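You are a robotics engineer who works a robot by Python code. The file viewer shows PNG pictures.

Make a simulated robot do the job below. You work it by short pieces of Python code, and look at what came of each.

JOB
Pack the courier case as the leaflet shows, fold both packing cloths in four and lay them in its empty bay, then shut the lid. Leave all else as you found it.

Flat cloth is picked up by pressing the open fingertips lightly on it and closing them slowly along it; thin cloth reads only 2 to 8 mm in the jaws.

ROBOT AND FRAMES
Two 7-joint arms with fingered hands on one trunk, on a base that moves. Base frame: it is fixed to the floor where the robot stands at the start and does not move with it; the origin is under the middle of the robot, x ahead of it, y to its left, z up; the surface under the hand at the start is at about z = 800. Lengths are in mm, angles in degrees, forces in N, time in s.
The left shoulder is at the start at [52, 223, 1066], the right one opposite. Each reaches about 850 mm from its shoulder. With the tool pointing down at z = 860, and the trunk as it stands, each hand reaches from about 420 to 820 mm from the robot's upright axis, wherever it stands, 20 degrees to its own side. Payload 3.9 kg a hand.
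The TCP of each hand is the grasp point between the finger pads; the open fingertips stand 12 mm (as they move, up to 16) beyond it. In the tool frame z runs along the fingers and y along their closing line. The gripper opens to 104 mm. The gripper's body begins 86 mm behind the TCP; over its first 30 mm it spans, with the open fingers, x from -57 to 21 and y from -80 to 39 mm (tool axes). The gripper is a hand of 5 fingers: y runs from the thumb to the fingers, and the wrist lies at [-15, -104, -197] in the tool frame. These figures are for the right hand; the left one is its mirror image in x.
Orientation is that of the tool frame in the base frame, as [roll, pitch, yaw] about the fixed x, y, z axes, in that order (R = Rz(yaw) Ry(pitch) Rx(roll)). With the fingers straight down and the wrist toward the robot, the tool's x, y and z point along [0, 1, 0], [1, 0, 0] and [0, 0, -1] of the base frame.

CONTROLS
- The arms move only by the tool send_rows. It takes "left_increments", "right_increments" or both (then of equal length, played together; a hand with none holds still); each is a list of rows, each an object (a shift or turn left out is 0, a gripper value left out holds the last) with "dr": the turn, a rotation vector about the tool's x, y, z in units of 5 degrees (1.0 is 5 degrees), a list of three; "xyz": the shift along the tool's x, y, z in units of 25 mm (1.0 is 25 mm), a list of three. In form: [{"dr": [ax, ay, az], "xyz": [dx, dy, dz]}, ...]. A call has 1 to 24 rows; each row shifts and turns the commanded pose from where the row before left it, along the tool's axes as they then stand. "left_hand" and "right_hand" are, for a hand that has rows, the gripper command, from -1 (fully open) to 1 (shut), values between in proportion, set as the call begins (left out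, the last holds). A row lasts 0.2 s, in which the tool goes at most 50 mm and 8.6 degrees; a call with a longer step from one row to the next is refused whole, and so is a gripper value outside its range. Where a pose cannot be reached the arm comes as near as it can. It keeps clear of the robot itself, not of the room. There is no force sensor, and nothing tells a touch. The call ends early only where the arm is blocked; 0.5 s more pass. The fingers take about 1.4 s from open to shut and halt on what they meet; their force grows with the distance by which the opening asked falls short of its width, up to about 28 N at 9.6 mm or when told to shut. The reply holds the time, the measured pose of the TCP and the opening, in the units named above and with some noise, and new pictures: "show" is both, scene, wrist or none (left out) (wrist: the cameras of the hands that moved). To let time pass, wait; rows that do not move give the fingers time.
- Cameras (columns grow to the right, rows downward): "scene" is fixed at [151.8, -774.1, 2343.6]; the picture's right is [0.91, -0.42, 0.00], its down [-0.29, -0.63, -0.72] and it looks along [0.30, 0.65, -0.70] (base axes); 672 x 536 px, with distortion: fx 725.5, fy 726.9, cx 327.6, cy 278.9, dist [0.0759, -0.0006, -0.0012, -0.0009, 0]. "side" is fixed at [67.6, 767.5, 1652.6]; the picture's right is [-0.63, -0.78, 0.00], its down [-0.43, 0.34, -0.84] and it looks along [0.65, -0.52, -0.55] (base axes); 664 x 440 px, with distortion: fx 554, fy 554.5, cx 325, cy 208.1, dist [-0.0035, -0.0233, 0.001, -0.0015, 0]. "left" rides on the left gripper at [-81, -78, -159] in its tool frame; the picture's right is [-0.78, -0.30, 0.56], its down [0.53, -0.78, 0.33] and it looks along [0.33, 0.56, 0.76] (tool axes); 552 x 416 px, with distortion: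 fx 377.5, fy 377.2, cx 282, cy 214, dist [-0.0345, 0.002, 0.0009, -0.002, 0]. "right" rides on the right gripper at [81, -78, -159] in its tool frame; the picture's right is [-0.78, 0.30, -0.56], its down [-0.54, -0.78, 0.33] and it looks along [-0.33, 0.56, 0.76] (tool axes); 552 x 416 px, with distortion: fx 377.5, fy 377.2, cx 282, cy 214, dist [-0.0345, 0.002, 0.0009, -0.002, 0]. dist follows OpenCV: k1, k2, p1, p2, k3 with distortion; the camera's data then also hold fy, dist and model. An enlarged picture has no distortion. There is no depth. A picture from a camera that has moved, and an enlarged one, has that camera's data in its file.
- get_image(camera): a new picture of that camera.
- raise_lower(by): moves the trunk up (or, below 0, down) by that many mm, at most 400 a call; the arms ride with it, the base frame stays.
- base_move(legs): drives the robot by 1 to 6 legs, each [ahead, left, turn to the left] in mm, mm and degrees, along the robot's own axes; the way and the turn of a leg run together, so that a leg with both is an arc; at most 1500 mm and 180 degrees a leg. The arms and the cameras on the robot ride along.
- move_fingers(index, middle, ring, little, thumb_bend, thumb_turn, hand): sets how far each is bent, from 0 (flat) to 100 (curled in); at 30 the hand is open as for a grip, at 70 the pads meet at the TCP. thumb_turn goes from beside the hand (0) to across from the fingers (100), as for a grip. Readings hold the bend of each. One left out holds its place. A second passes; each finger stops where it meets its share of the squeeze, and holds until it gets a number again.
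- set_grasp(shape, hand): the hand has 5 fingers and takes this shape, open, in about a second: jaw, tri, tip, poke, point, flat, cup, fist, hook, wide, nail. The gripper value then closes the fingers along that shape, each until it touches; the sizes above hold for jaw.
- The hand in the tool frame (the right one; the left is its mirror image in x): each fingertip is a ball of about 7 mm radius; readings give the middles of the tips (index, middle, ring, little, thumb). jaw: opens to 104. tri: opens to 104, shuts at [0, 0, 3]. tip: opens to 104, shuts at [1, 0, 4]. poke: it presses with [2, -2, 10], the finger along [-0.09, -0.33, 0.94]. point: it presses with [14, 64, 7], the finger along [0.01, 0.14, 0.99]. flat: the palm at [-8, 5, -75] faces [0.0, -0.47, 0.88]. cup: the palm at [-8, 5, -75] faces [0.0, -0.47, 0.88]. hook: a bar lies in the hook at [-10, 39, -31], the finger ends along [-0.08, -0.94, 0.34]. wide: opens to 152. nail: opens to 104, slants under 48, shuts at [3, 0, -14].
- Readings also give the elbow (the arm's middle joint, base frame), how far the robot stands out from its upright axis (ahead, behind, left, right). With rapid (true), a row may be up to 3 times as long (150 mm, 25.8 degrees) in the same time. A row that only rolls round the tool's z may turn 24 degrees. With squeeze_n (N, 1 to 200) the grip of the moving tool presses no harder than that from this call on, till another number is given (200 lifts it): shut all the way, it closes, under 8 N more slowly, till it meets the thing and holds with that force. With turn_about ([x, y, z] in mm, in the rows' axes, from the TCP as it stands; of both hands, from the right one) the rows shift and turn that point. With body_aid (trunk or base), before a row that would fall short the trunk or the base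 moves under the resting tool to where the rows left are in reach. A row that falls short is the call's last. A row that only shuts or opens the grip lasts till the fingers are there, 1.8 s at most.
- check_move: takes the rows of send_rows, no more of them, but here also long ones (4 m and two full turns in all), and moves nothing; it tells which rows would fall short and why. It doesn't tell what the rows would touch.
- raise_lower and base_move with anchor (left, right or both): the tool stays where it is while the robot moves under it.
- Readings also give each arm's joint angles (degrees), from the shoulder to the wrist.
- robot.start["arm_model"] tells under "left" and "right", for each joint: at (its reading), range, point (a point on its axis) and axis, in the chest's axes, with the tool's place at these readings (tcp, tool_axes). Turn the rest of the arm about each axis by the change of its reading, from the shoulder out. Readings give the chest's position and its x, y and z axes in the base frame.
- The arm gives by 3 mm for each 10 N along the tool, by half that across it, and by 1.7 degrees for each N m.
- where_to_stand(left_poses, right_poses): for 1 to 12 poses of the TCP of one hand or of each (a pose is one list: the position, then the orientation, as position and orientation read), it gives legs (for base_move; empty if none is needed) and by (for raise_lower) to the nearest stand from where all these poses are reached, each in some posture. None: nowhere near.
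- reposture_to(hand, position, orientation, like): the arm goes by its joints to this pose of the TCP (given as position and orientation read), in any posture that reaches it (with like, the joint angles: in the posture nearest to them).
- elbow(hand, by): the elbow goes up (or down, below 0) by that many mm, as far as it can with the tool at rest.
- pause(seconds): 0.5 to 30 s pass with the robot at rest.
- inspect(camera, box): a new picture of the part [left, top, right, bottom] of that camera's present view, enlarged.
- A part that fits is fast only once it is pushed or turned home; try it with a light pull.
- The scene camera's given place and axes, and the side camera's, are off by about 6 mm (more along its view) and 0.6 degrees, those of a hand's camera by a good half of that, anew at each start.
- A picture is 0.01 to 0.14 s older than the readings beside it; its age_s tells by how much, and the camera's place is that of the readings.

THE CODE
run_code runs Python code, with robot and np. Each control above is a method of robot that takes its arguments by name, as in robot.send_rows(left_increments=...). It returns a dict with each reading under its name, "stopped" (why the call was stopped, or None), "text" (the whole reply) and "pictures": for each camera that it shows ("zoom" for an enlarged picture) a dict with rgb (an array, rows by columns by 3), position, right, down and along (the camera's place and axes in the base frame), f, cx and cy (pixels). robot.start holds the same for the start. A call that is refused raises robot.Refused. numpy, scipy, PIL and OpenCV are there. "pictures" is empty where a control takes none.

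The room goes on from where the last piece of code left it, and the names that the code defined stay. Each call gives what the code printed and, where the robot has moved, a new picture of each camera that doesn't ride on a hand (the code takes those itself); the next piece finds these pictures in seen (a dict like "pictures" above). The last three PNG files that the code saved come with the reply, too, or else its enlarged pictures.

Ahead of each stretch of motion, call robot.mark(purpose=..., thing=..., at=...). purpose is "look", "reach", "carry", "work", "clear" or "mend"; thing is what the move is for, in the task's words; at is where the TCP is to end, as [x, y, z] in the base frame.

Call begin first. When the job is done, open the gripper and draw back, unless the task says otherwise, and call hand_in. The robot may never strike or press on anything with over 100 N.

Request:
begin()

```text
The code runs in /workdir/runs/start0.
time_s: 0.0
left_position: [298.9, 416.2, 1132.0]
left_orientation: [180.0, 0.1, 90.0]
left_opening: 103.7
left_shape: jaw
left_bend: [30.0, 30.0, 30.0, 30.0, 30.0, 97.0]
left_fingertips: [[-6.2, 58.2, 3.3], [11.7, 58.7, 3.8], [28.8, 59.4, 0.1], [43.5, 57.4, -18.2], [0.1, -59.5, 1.9]]
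left_joint angles: [82.1, 87.3, -9.9, 117.1, 100.8, -114.7, 30.6]
left_elbow: [77.1, 550.2, 1078.6]
right_position: [432.8, 55.3, 1190.2]
right_orientation: [-179.9, 0.1, 90.1]
right_opening: 103.2
right_shape: jaw
right_bend: [30.0, 30.0, 30.0, 30.0, 30.0, 97.0]
right_fingertips: [[6.3, 59.0, 3.9], [-11.4, 60.2, 4.3], [-28.9, 59.2, -0.2], [-42.9, 57.0, -19.1], [0.0, -58.2, 1.9]]
right_joint angles: [139.5, 7.2, -78.8, 83.1, -87.2, 102.0, -103.4]
right_elbow: [295.1, -245.0, 1282.2]
trunk travel left (down, up): [-189.0, 203.0]
robot x, y, heading: [-3.2, -2.4, -0.2]
stands out: [509.0, 419.0, 619.0, 307.0]
chest position: [12.6, 1.6, 1071.0]
chest axes: [[0.9891, -0.0003, -0.1473], [0.0, 1.0, -0.0022], [0.1473, 0.0022, 0.9891]]
at 0 s; pictures: scene, side
```

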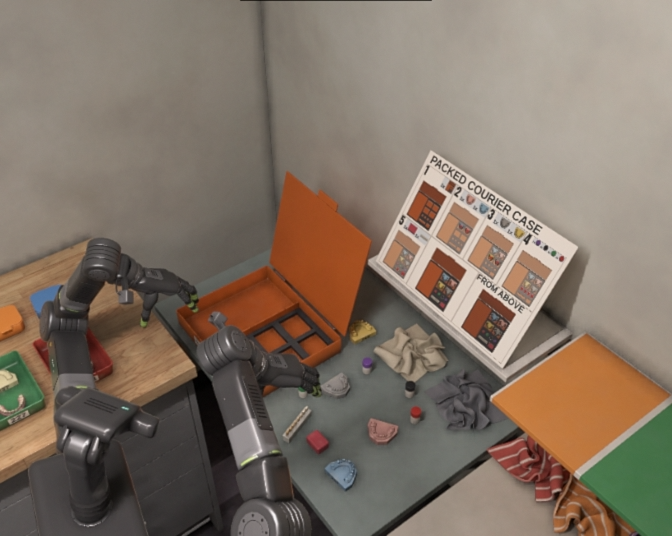

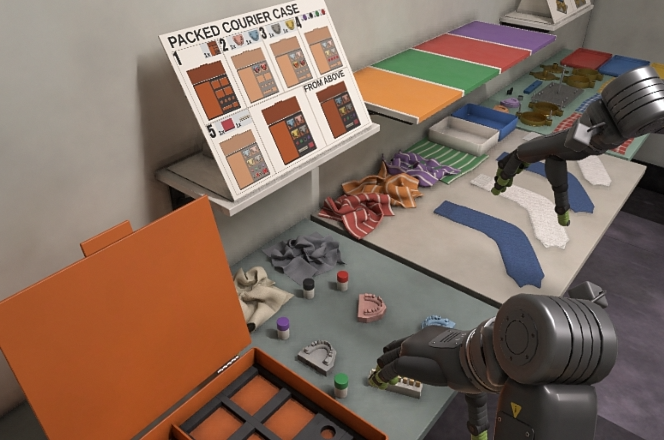

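```python
from PIL import Image
import cv2, json
print(robot.start.keys())
def save(p,name):
    Image.fromarray(p['rgb']).save(name)
r=robot.inspect(camera='side',box=[150,0,390,200]); save(r['pictures']['zoom'],'a.png'); print({k:v for k,v in r['pictures']['zoom'].items() if k!='rgb'}, r['pictures']['zoom']['rgb'].shape)
r=robot.inspect(camera='scene',box=[365,140,585,380]); save(r['pictures']['zoom'],'b.png')
r=robot.inspect(camera='scene',box=[170,270,510,500]); save(r['pictures']['zoom'],'c.png')
print(robot.start['arm_model'])
```

```text
dict_keys(['stopped', 'text', 'time_s', 'left_position', 'left_orientation', 'left_opening', 'left_shape', 'left_bend', 'left_fingertips', 'left_joint angles', 'left_elbow', 'right_position', 'right_orientation', 'right_opening', 'right_shape', 'right_bend', 'right_fingertips', 'right_joint angles', 'right_elbow', 'trunk travel left (down, up)', 'robot x, y, heading', 'stands out', 'chest position', 'chest axes', 'pictures', 'arm_model'])
{'position': array([  67.6,  767.5, 1652.6]), 'right': array([-0.6268, -0.7792,  0.    ]), 'down': array([-0.4269,  0.3434, -0.8366]), 'along': array([ 0.6519, -0.5243, -0.5478]), 'f': 1217.6, 'cx': 452.6, 'cy': 458.2, 'age_s': 0.041} (441, 664, 3)
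{'left': {'at': [82.12, 87.3, -9.93, 117.12, 100.82, -114.73, 30.56], 'range': [[-66.0, 170.0], [-23.0, 147.0], [-147.0, 147.0], [2.0, 144.0], [-164.0, 164.0], [-115.0, 115.0], [-172.0, 172.0]], 'point': [[39.3, 151.2, 0.9], [39.2, 220.7, 1.0], [43.8, 318.8, 0.6], [60.5, 547.7, 18.7], [88.3, 520.5, 109.5], [139.8, 425.0, 284.2], [179.0, 425.1, 245.6]], 'axis': [[0.0003, -1.0, -0.0022], [0.1365, -0.0021, 0.9906], [-0.0463, -0.9989, 0.0042], [0.9512, -0.0454, -0.3052], [-0.2504, 0.4644, -0.8495], [-0.3557, -0.8602, -0.3654], [-0.7132, -0.0029, 0.701]], 'slides': [False, False, False, False, False, False, False], 'tcp': [272.3, 410.7, 104.5], 'tool_axes': [[-0.0009, 1.0, 0.0033], [0.989, 0.0004, 0.1477], [0.1477, 0.0034, -0.989]]}, 'right': {'at': [139.51, 7.18, -78.78, 83.1, -87.25, 102.03, -103.36], 'range': [[-66.0, 170.0], [-23.0, 147.0], [-147.0, 147.0], [2.0, 144.0], [-164.0, 164.0], [-115.0, 115.0], [-172.0, 172.0]], 'point': [[39.4, -155.9, 0.2], [39.4, -225.4, 0.1], [102.7, -237.9, 74.2], [248.9, -247.4, 251.7], [262.8, -160.3, 296.2], [264.6, 35.2, 360.1], [303.8, 35.4, 321.5]], 'axis': [[0.0003, -1.0, -0.0022], [0.7609, 0.0017, -0.6489], [0.6438, -0.1265, 0.7546], [-0.7621, -0.1946, 0.6176], [0.0091, 0.9505, 0.3107], [-0.6833, 0.2328, -0.6921], [0.7122, 0.0033, -0.702]], 'slides': [False, False, False, False, False, False, False], 'tcp': [396.8, 51.0, 180.3], 'tool_axes': [[-0.0012, 1.0, 0.0036], [0.9892, 0.0006, 0.1463], [0.1463, 0.0037, -0.9892]]}}
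at 0 s; pictures: a.png, b.png, c.png
```

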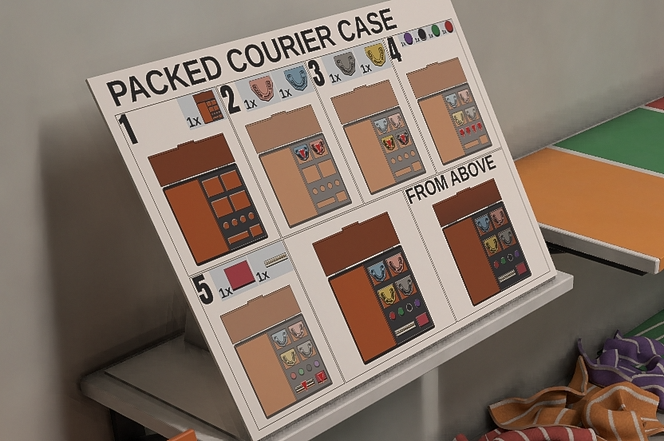

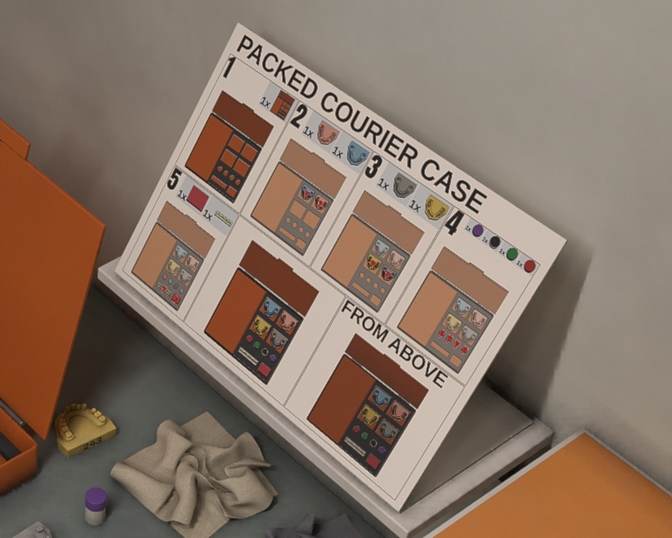

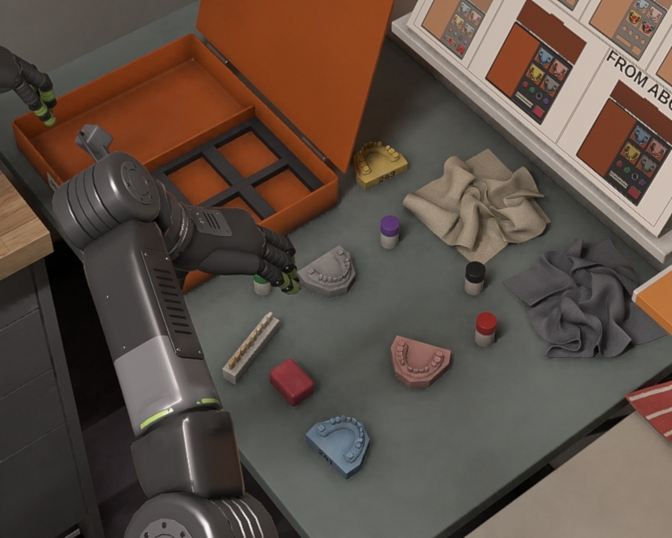

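```python
def zoom(cam,box,name):
    r=robot.inspect(camera=cam,box=box); p=r['pictures']['zoom']; save(p,name); return p
zoom('side',[255,85,325,175],'a.png')
zoom('side',[300,70,370,150],'b.png')
zoom('scene',[458,283,528,358],'c.png')
```

```text
at 0 s; pictures: a.png, b.png, c.png
```

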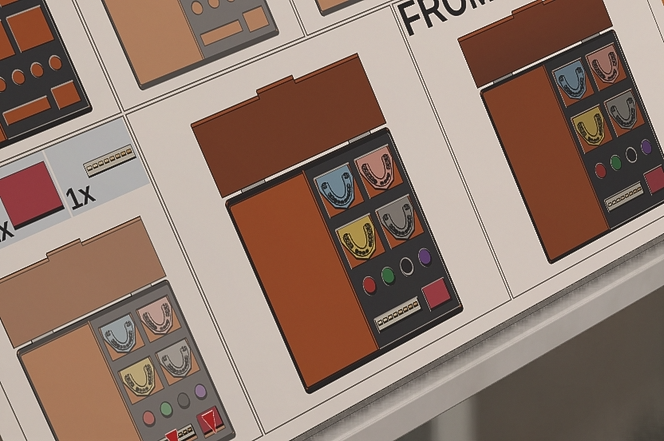

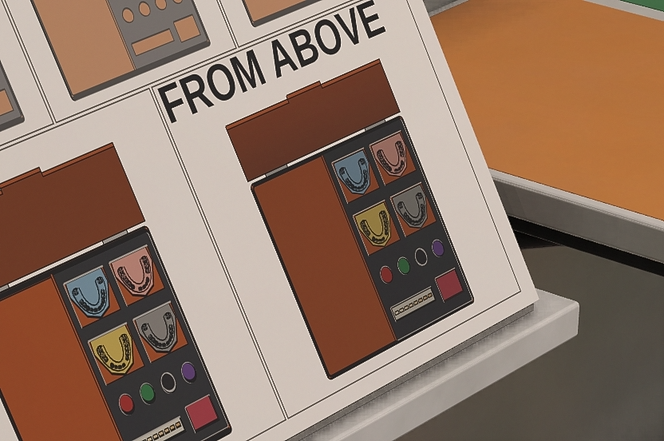

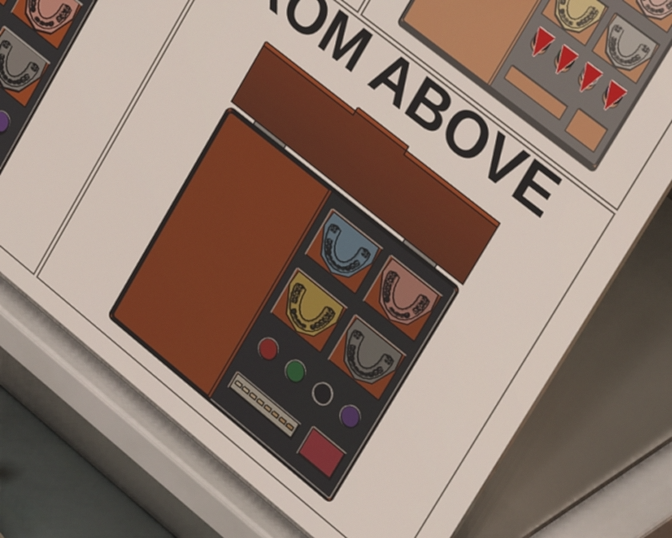

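```python
zoom('scene',[438,175,523,255],'a.png')
zoom('scene',[490,215,575,315],'b.png')
zoom('scene',[380,205,450,285],'c.png')
```

```text
at 0 s; pictures: a.png, b.png, c.png
```

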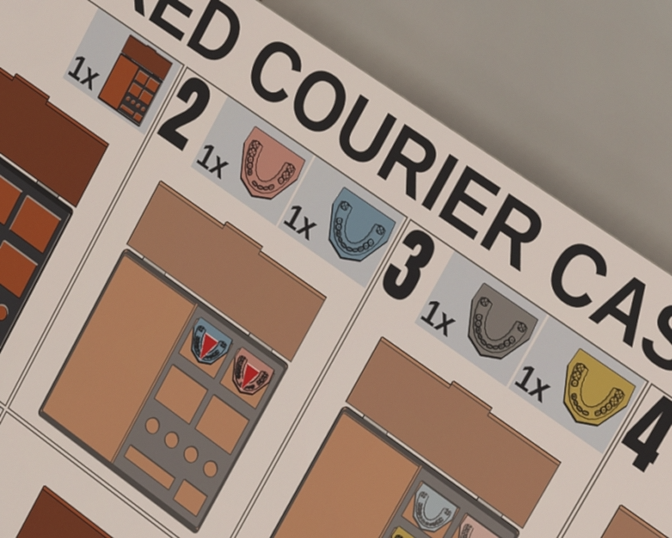

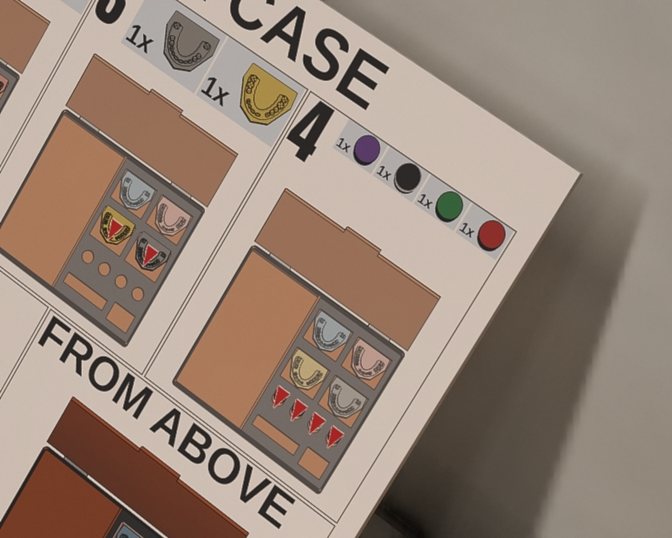

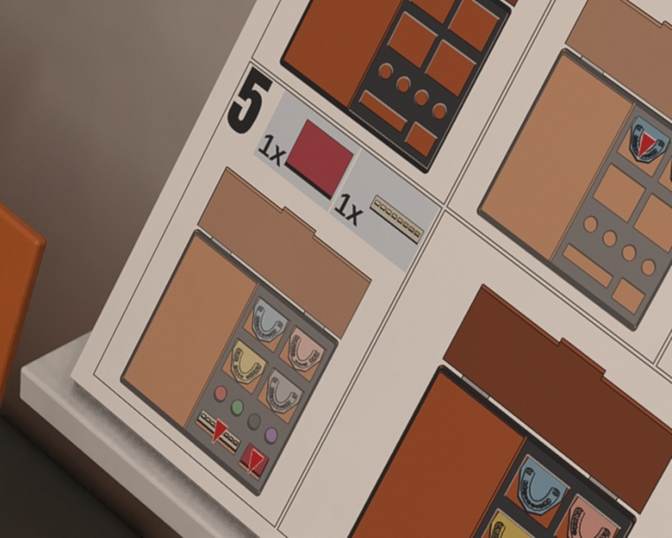

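```python
zoom('scene',[270,380,410,500],'a.png')
zoom('scene',[315,305,455,415],'b.png')
zoom('side',[255,260,465,400],'c.png')
```

```text
at 0 s; pictures: a.png, b.png, c.png
```

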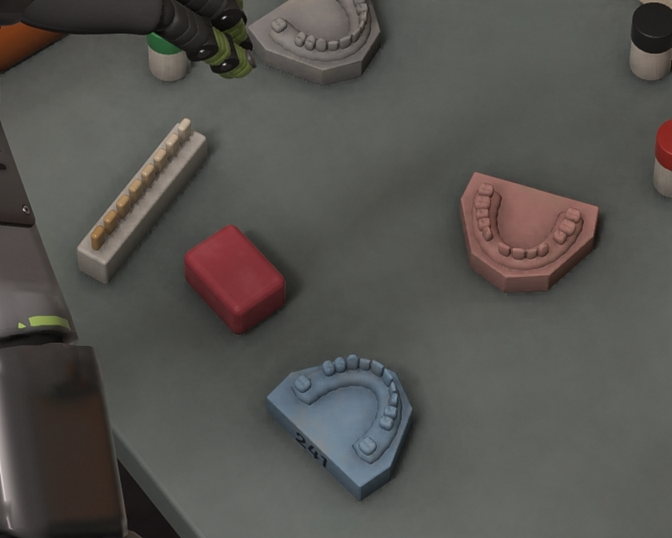

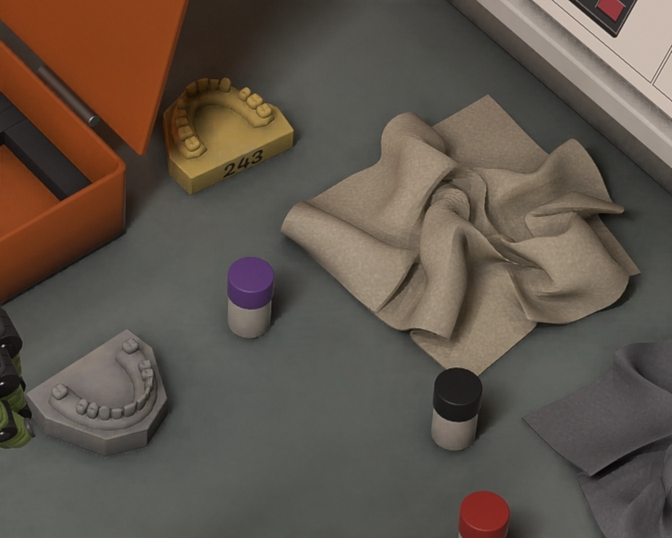

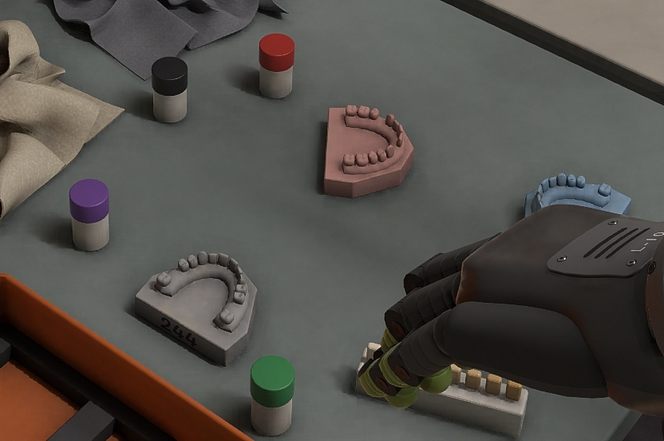

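```python
L0=robot.get_image(camera='left')['pictures']['left']; R0=robot.get_image(camera='right')['pictures']['right']
Image.fromarray(L0['rgb']).resize((1104,832),Image.LANCZOS).save('a.png');Image.fromarray(R0['rgb']).resize((1104,832),Image.LANCZOS).save('b.png')
for p in (L0,R0): print({k:v for k,v in p.items() if k!='rgb'})
S0=robot.start['pictures']['scene']; D0=robot.start['pictures']['side']
for p in (S0,D0): print({k:v for k,v in p.items() if k!='rgb'})
```

```text
{'position': array([ 219.6,  335.2, 1291.2]), 'right': array([-0.2972, -0.7763, -0.5559]), 'down': array([-0.777 ,  0.535 , -0.3318]), 'along': array([ 0.5549,  0.3334, -0.7622]), 'f': 377.5, 'cx': 282.0, 'cy': 214.0, 'fy': 377.2, 'dist': array([-0.0345,  0.002 ,  0.0009, -0.002 ,  0.    ]), 'model': 'radial', 'age_s': 0.017}
{'position': array([ 354.3,  137.1, 1347.7]), 'right': array([ 0.2964, -0.7758,  0.557 ]), 'down': array([-0.777 , -0.5349, -0.3316]), 'along': array([ 0.5553, -0.3345, -0.7614]), 'f': 377.5, 'cx': 282.0, 'cy': 214.0, 'fy': 377.2, 'dist': array([-0.0345,  0.002 ,  0.0009, -0.002 ,  0.    ]), 'model': 'radial', 'age_s': 0.028}
{'position': array([ 151.8, -774.1, 2343.6]), 'right': array([ 0.9068, -0.4217,  0.    ]), 'down': array([-0.2942, -0.6327, -0.7163]), 'along': array([ 0.302 ,  0.6495, -0.6978]), 'f': 725.5, 'cx': 327.6, 'cy': 278.9, 'fy': 726.9, 'dist': array([ 0.0759, -0.0006, -0.0012, -0.0009,  0.    ]), 'model': 'radial', 'age_s': 0.031}
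{'position': array([  67.6,  767.5, 1652.6]), 'right': array([-0.6268, -0.7792,  0.    ]), 'down': array([-0.4269,  0.3434, -0.8366]), 'along': array([ 0.6519, -0.5243, -0.5478]), 'f': 554.0, 'cx': 325.0, 'cy': 208.1, 'fy': 554.5, 'dist': array([-0.0035, -0.0233,  0.001 , -0.0015,  0.    ]), 'model': 'radial', 'age_s': 0.041}
at 0 s; pictures: a.png, b.png
```

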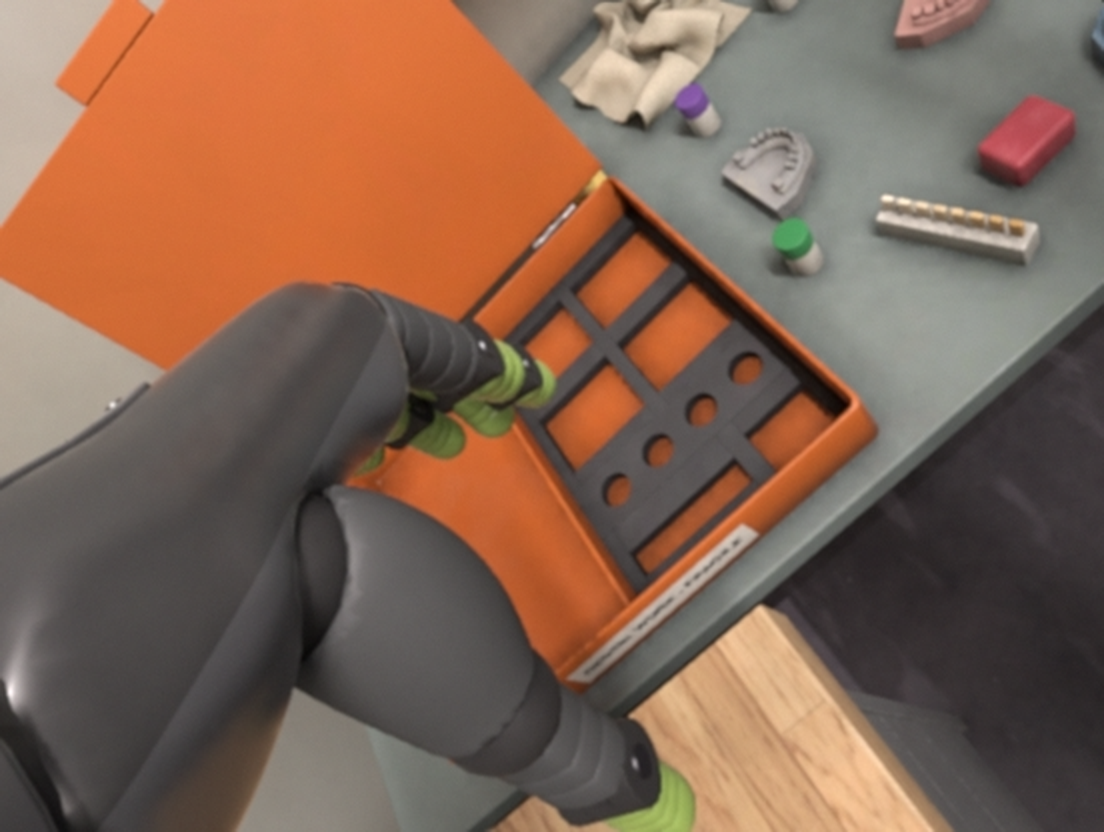

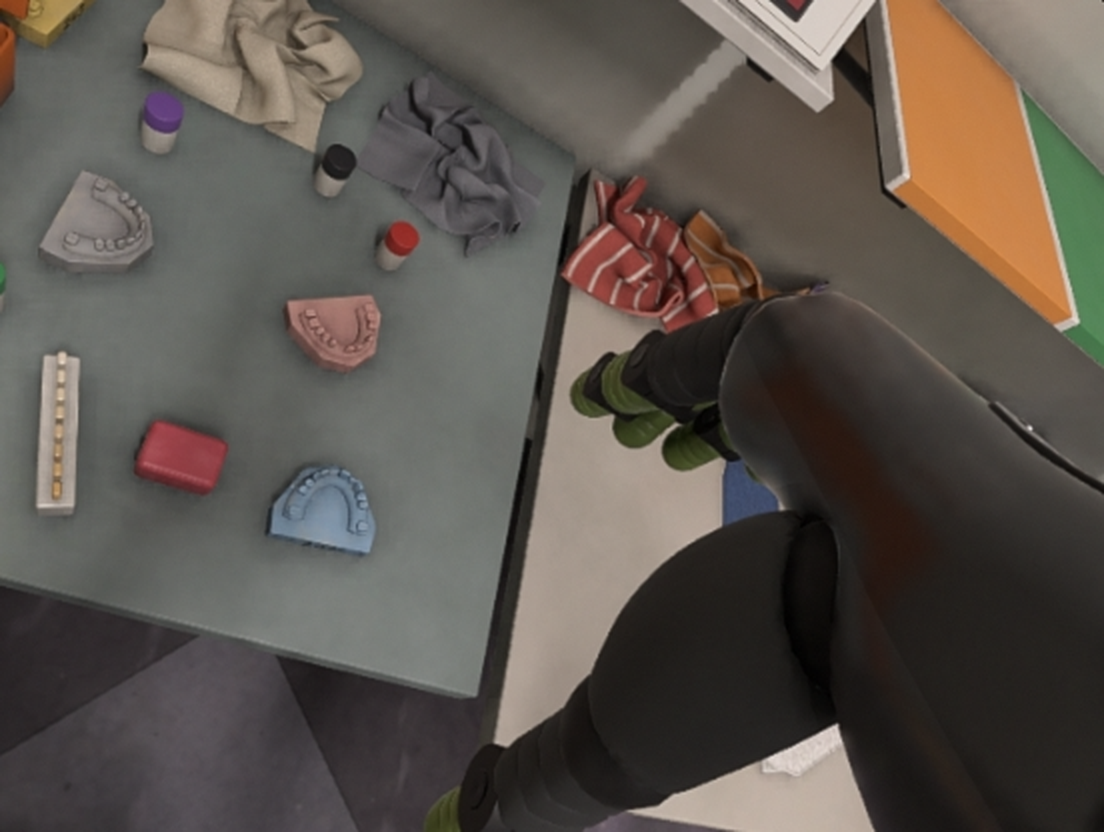

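```python
import numpy as np, cv2
from scipy.spatial.transform import Rotation as Rot
np.set_printoptions(precision=1,suppress=True,linewidth=160)
def camK(p):
    return np.array([[p['f'],0,p['cx']],[0,p.get('fy',p['f']),p['cy']],[0,0,1.]]), np.array(p.get('dist',np.zeros(5)),float)
def camR(p):
    M=np.array([p['right'],p['down'],p['along']],float)
    u,s,vt=np.linalg.svd(M); return u@vt
def ray(p,uv):
    K,d=camK(p)
    n=cv2.undistortPoints(np.array(uv,float).reshape(-1,1,2),K,d).reshape(-1,2)
    v=np.c_[n,np.ones(len(n))]@camR(p)
    v/=np.linalg.norm(v,axis=1)[:,None]
    return v if np.ndim(uv)>1 else v[0]
def onz(p,uv,z):
    v=np.atleast_2d(ray(p,uv)); o=np.array(p['position'],float)
    P=o+v*((z-o[2])/v[:,2])[:,None]
    return P if np.ndim(uv)>1 else P[0]
def proj(p,P):
    K,d=camK(p); Q=(np.atleast_2d(P)-np.array(p['position']))@camR(p).T
    x=Q[:,0]/Q[:,2]; y=Q[:,1]/Q[:,2]; r2=x*x+y*y
    k=1+d[0]*r2+d[1]*r2**2+d[4]*r2**3
    xd=x*k+2*d[2]*x*y+d[3]*(r2+2*x*x); yd=y*k+d[2]*(r2+2*y*y)+2*d[3]*x*y
    o=np.c_[K[0,0]*xd+K[0,2],K[1,1]*yd+K[1,2]]
    o[(Q[:,2]<=0)|(r2>2.0)]=-1e4
    return o if np.ndim(P)>1 else o[0]
def tri(*obs):
    A=np.zeros((3,3));b=np.zeros(3)
    for p,uv in obs:
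        v=ray(p,uv);M=np.eye(3)-np.outer(v,v);A+=M;b+=M@np.array(p['position'])
    X=np.linalg.solve(A,b)
    return X,[np.round(proj(p,X)-np.array(uv),1).tolist() for p,uv in obs]
def ortho(p,z,x0,x1,y0,y1,s=1.0,grid=50,name=None):
    # picture up = +x, left = +y
    H=int((x1-x0)*s);W=int((y1-y0)*s)
    xs=x1-(np.arange(H)+.5)/s; ys=y1-(np.arange(W)+.5)/s
    X,Y=np.meshgrid(xs,ys,indexing='ij')
    uv=proj(p,np.c_[X.ravel(),Y.ravel(),np.full(X.size,z)]).reshape(H,W,2).astype(np.float32)
    im=cv2.remap(p['rgb'],uv[...,0],uv[...,1],cv2.INTER_CUBIC)
    if grid:
        im=im.copy(); ov=im.copy()
        for x in range(int(np.ceil(x0/grid))*grid,int(x1)+1,grid):
            r=int(round((x1-x)*s-.5)); cv2.line(ov,(0,r),(W,r),(0,255,255),1)
        for y in range(int(np.ceil(y0/grid))*grid,int(y1)+1,grid):
            c=int(round((y1-y)*s-.5)); cv2.line(ov,(c,0),(c,H),(0,255,255),1)
        im=cv2.addWeighted(ov,.3,im,.7,0)
        for x in range(int(np.ceil(x0/grid))*grid,int(x1)+1,grid):
            cv2.putText(im,str(x),(2,int((x1-x)*s)-2),0,.4,(255,255,0),1)
        for y in range(int(np.ceil(y0/grid))*grid,int(y1)+1,grid):
            cv2.putText(im,str(y),(int((y1-y)*s)+2,12),0,.4,(255,255,0),1)
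    if name: Image.fromarray(im).save(name)
    return im
h=lambda u,v:((u+.5)/2-.5,(v+.5)/2-.5)
print('purple top',tri((L0,h(691,99)),(R0,h(163,107)),(S0,(367,363.5)),(D0,(282.7,321.5))))
print('green top',tri((L0,h(792,235)),(D0,(341.5,378))))
print('red top',tri((R0,h(402,236)),(S0,(415.7,411.5)),(D0,(343,274.5))))
print('black top',tri((R0,h(340,158)),(S0,(410,385.5)),(D0,(308.5,282))))
ortho(S0,800,200,1200,-300,900,1.0,100,'a.png');
ortho(L0,800,300,1000,-100,900,1.1,100,'b.png');
ortho(R0,800,300,1200,-300,700,1.1,100,'c.png');
```

```text
purple top (array([773.7, 312.1, 821.9]), [[1.5, 1.5], [3.3, 2.3], [-0.1, -2.8], [0.1, 0.6]])
green top (array([583.9, 313. , 827.4]), [[0.2, 0.4], [-0.1, -0.4]])
red top (array([811.3, 115.9, 820.8]), [[0.7, 0.3], [-0.0, -0.4], [-0.0, 0.5]])
black top (array([839.9, 194.1, 821.2]), [[0.7, 1.2], [0.2, -1.0], [0.1, 0.5]])
at 0 s; pictures: a.png, b.png, c.png
```

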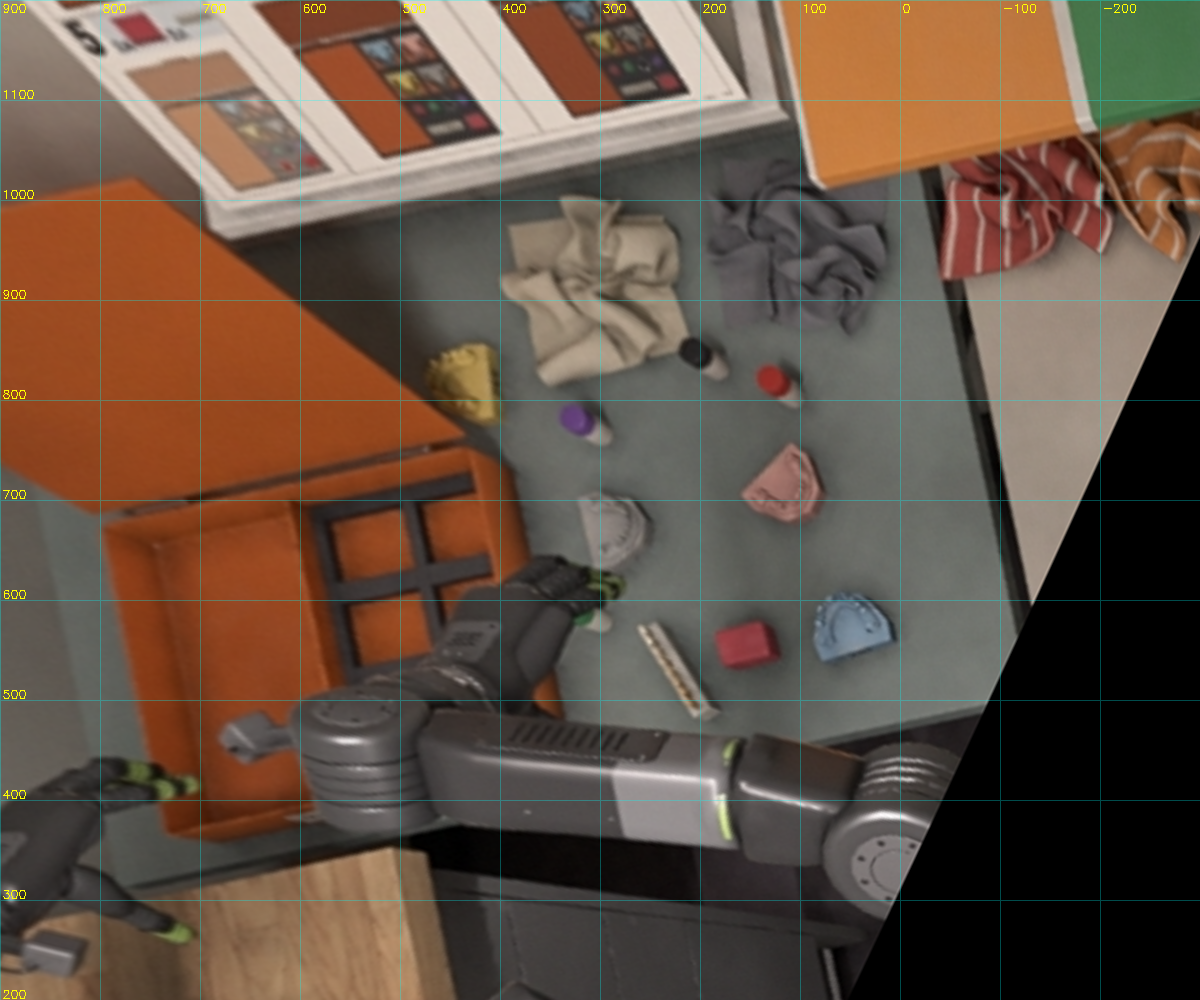

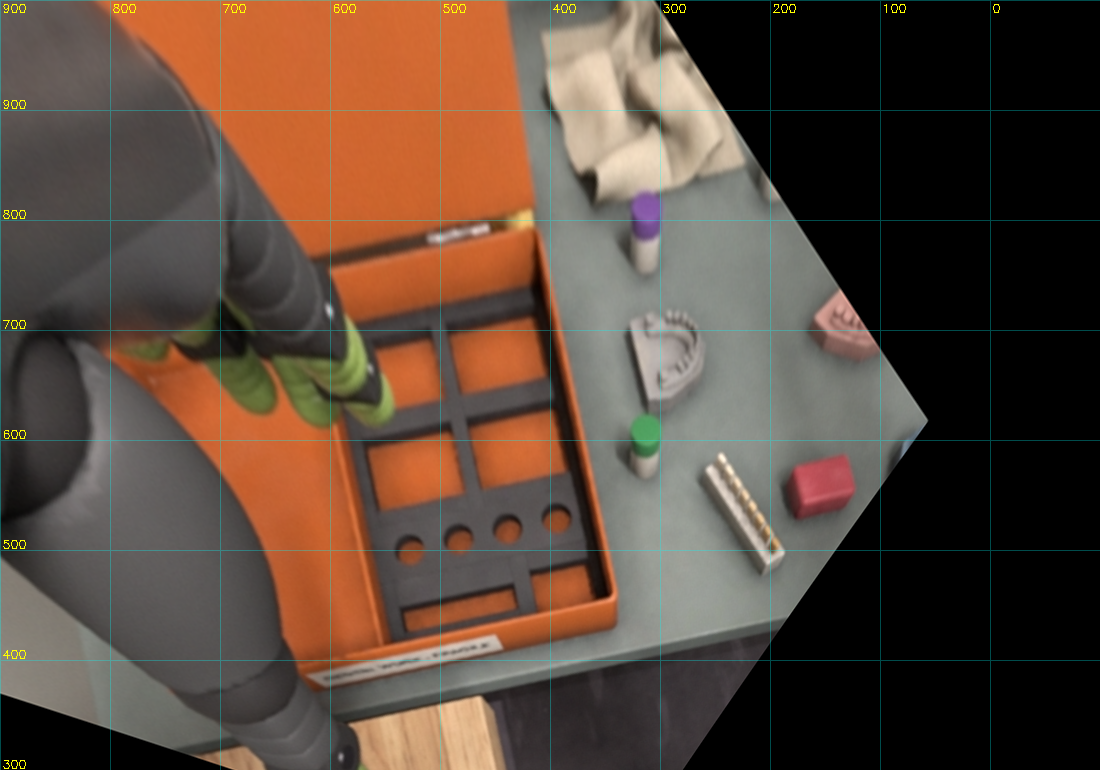

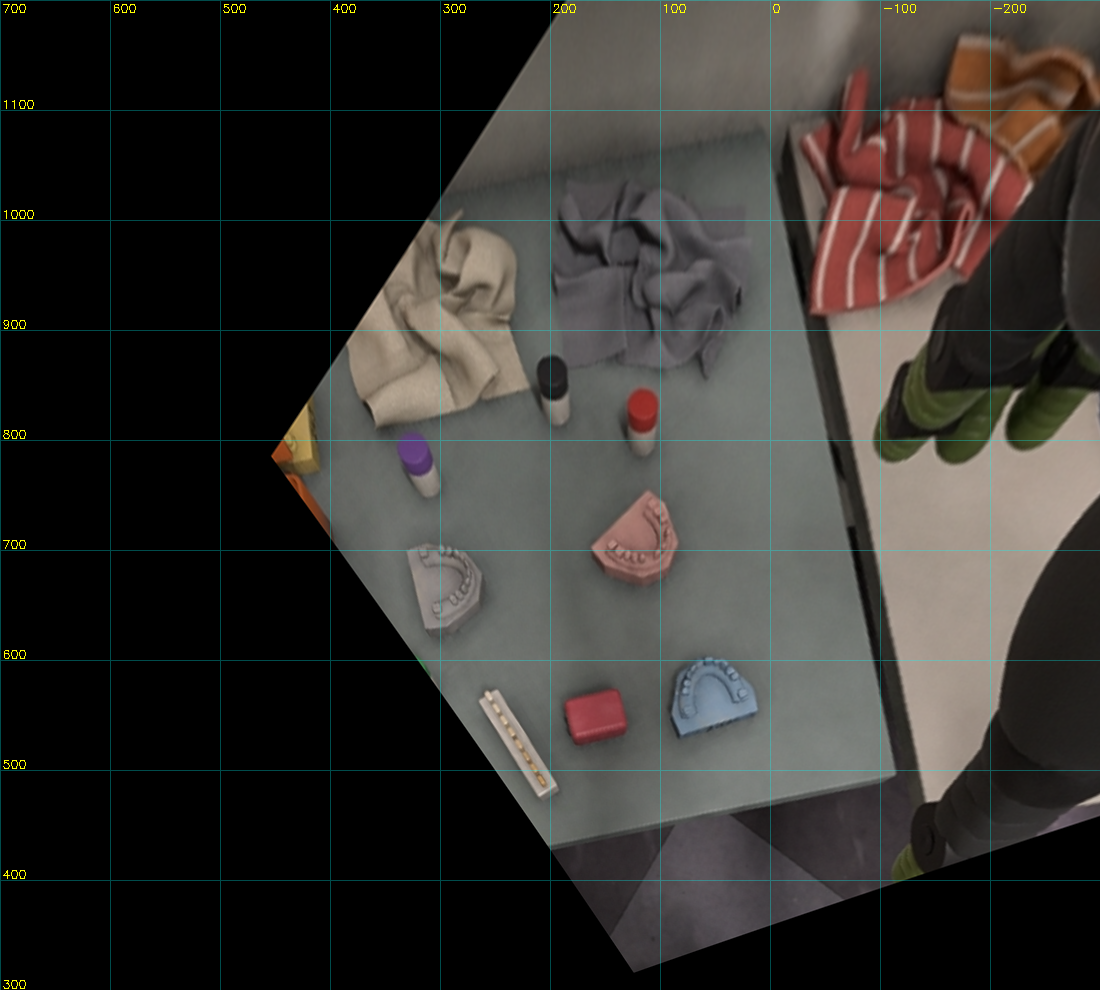

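```python
ZL1=zoom('left',[240,75,450,310],'a.png')
ZD1=zoom('side',[160,330,400,440],'b.png')
ZS1=zoom('scene',[170,250,360,400],'c.png')
for p in (ZL1,ZD1,ZS1): print(p['f'],p['cx'],p['cy'],p['rgb'].shape)
```

```text
661.2 163.3 247.2 (417, 552, 3)
1531.4 455.9 -213.3 (441, 664, 3)
2575.5 557.0 105.7 (538, 672, 3)
at 0 s; pictures: a.png, b.png, c.png
```

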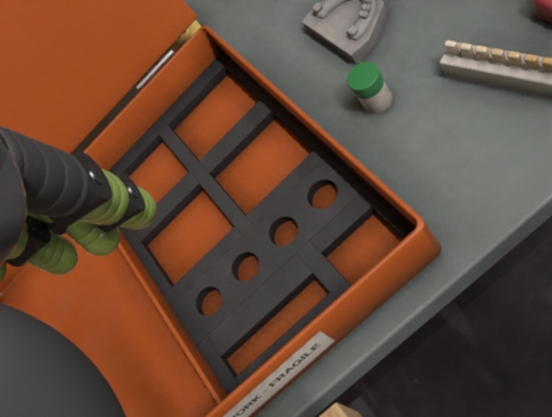

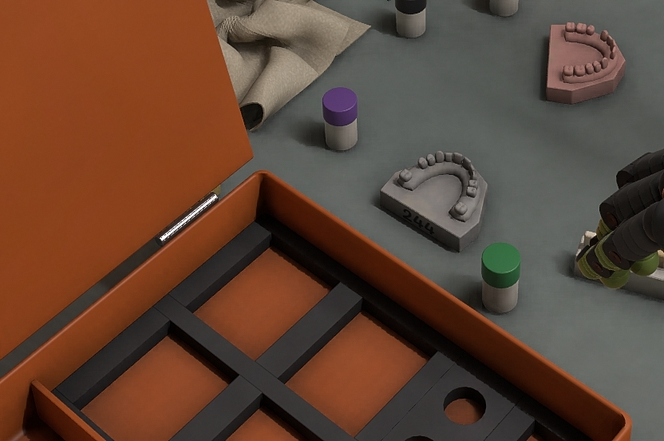

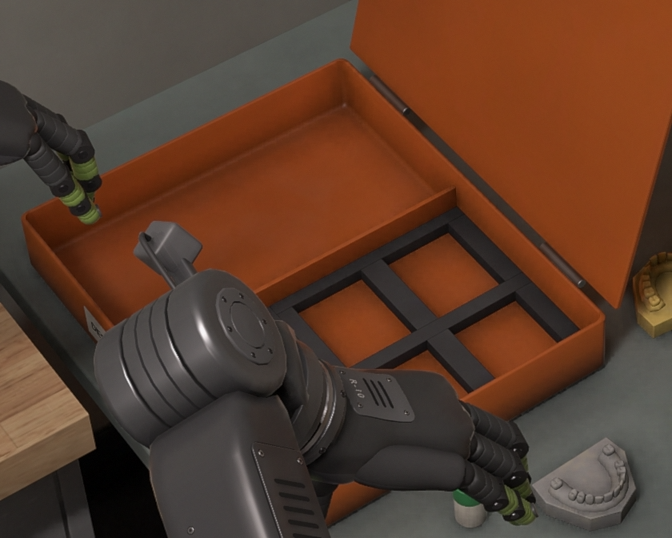

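```python
def zoom(cam,box,name=None,k=1):
    r=robot.inspect(camera=cam,box=box); p=r['pictures']['zoom']; p['cam']=cam
    if name:
        im=Image.fromarray(p['rgb'])
        if k!=1: im=im.resize((im.width*k,im.height*k),Image.BICUBIC)
        im.save(name)
    return p
ZL1['cam']='left';ZD1['cam']='side';ZS1['cam']='scene'
ZR1=zoom('right',[10,135,210,285],'a.png',2)
ZR2=zoom('right',[0,10,220,175],'b.png',2)
ZL2=zoom('left',[330,20,552,186],'c.png',2)
```

```text
at 0 s; pictures: a.png, b.png, c.png
```

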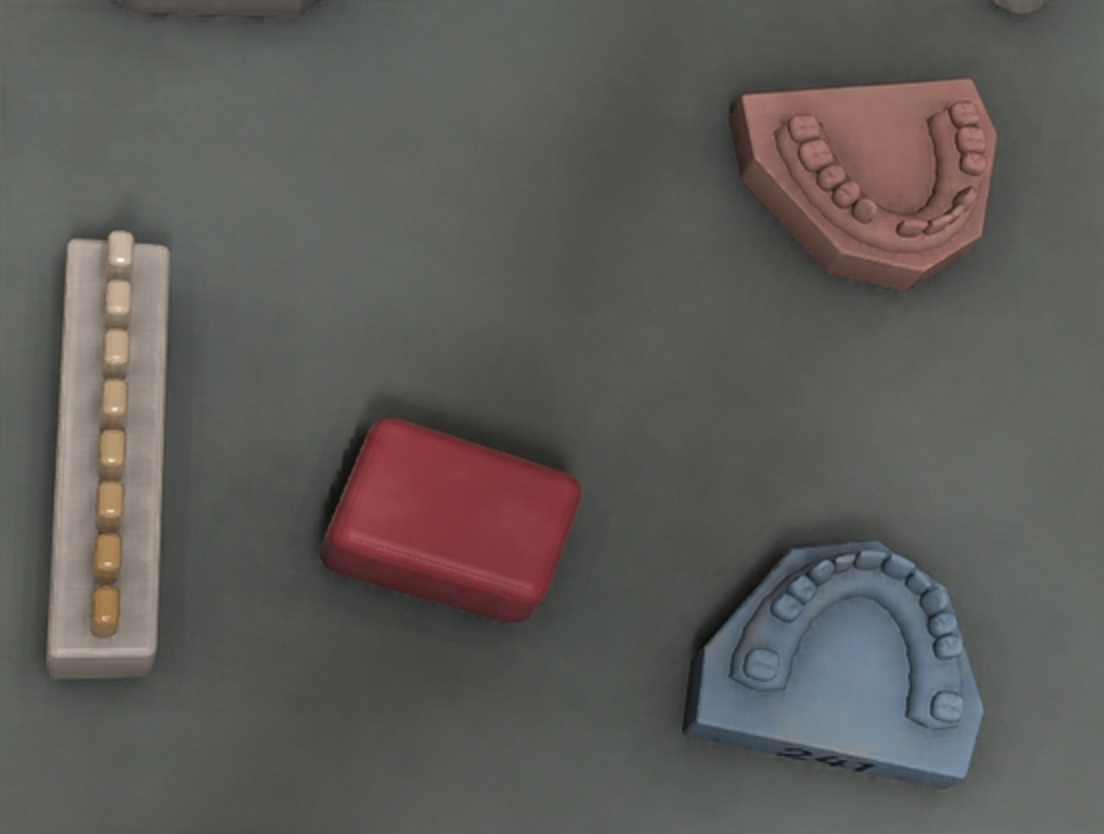

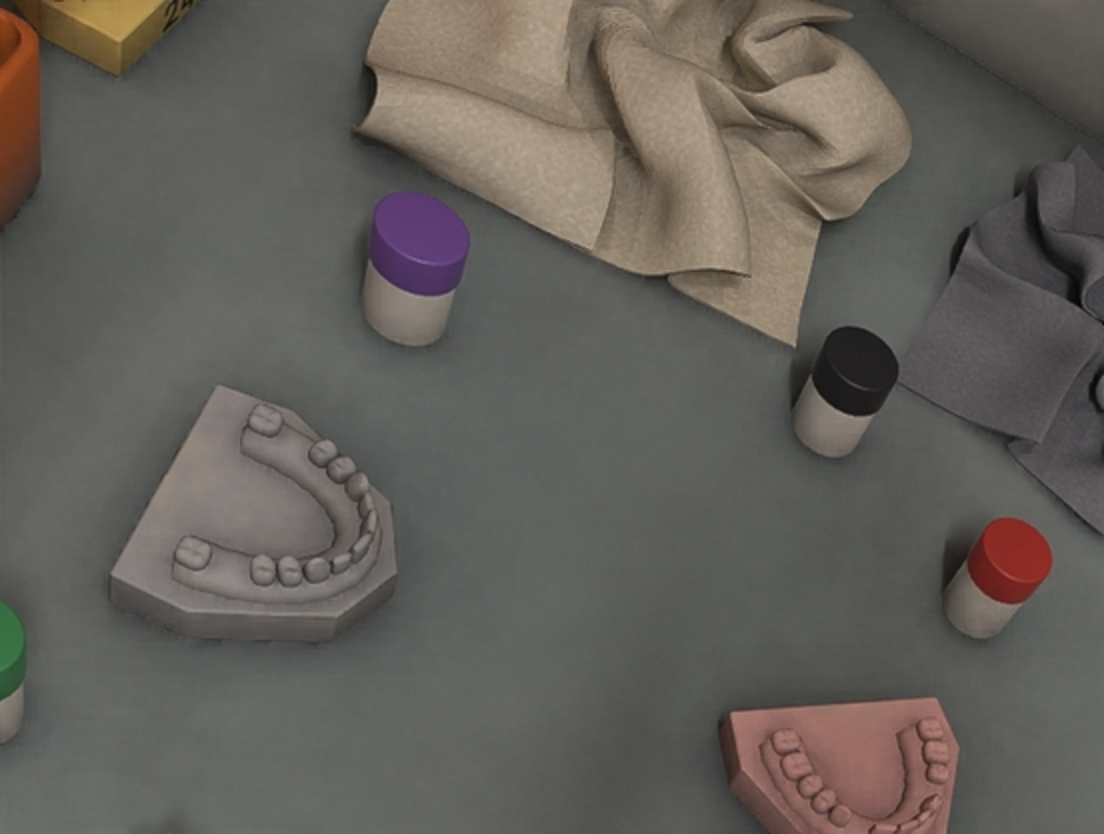

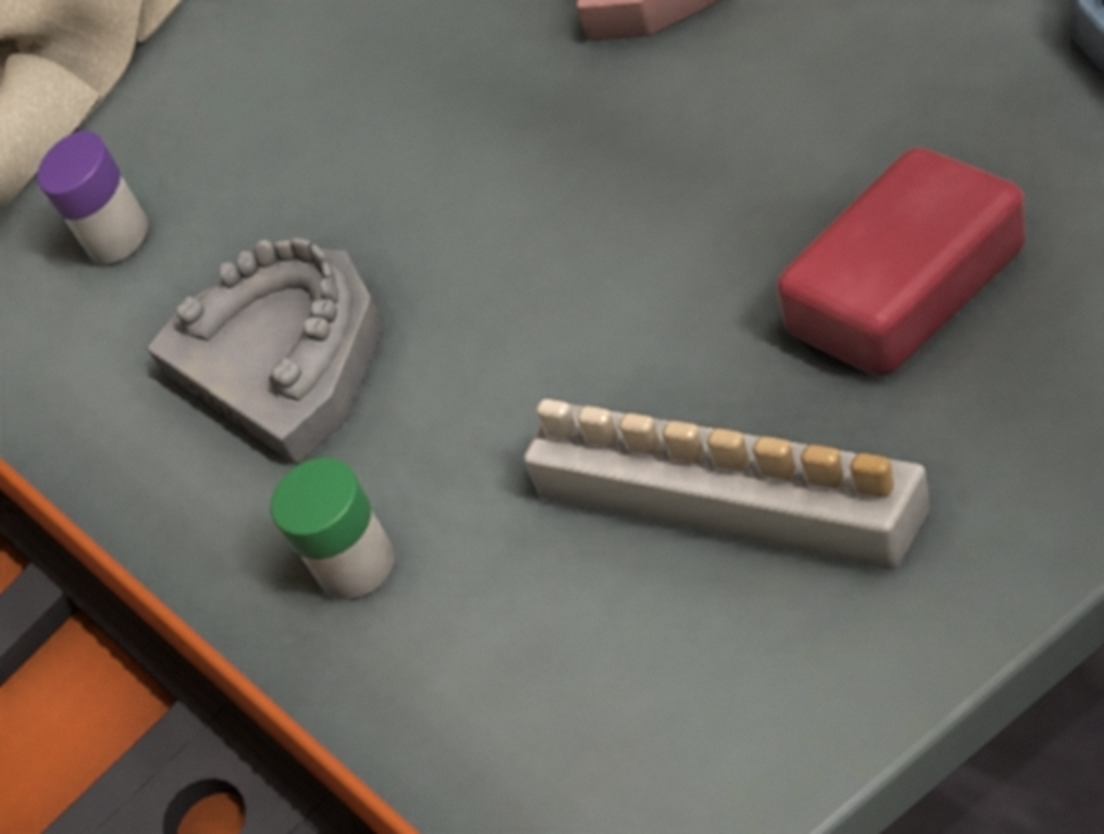

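```python
ZS2=zoom('scene',[275,385,435,500],'a.png',2)
ZD2=zoom('side',[250,265,430,405],'b.png',2)
ZL3=zoom('left',[250,80,445,305],'c.png',2)
```

```text
at 0 s; pictures: a.png, b.png, c.png
```

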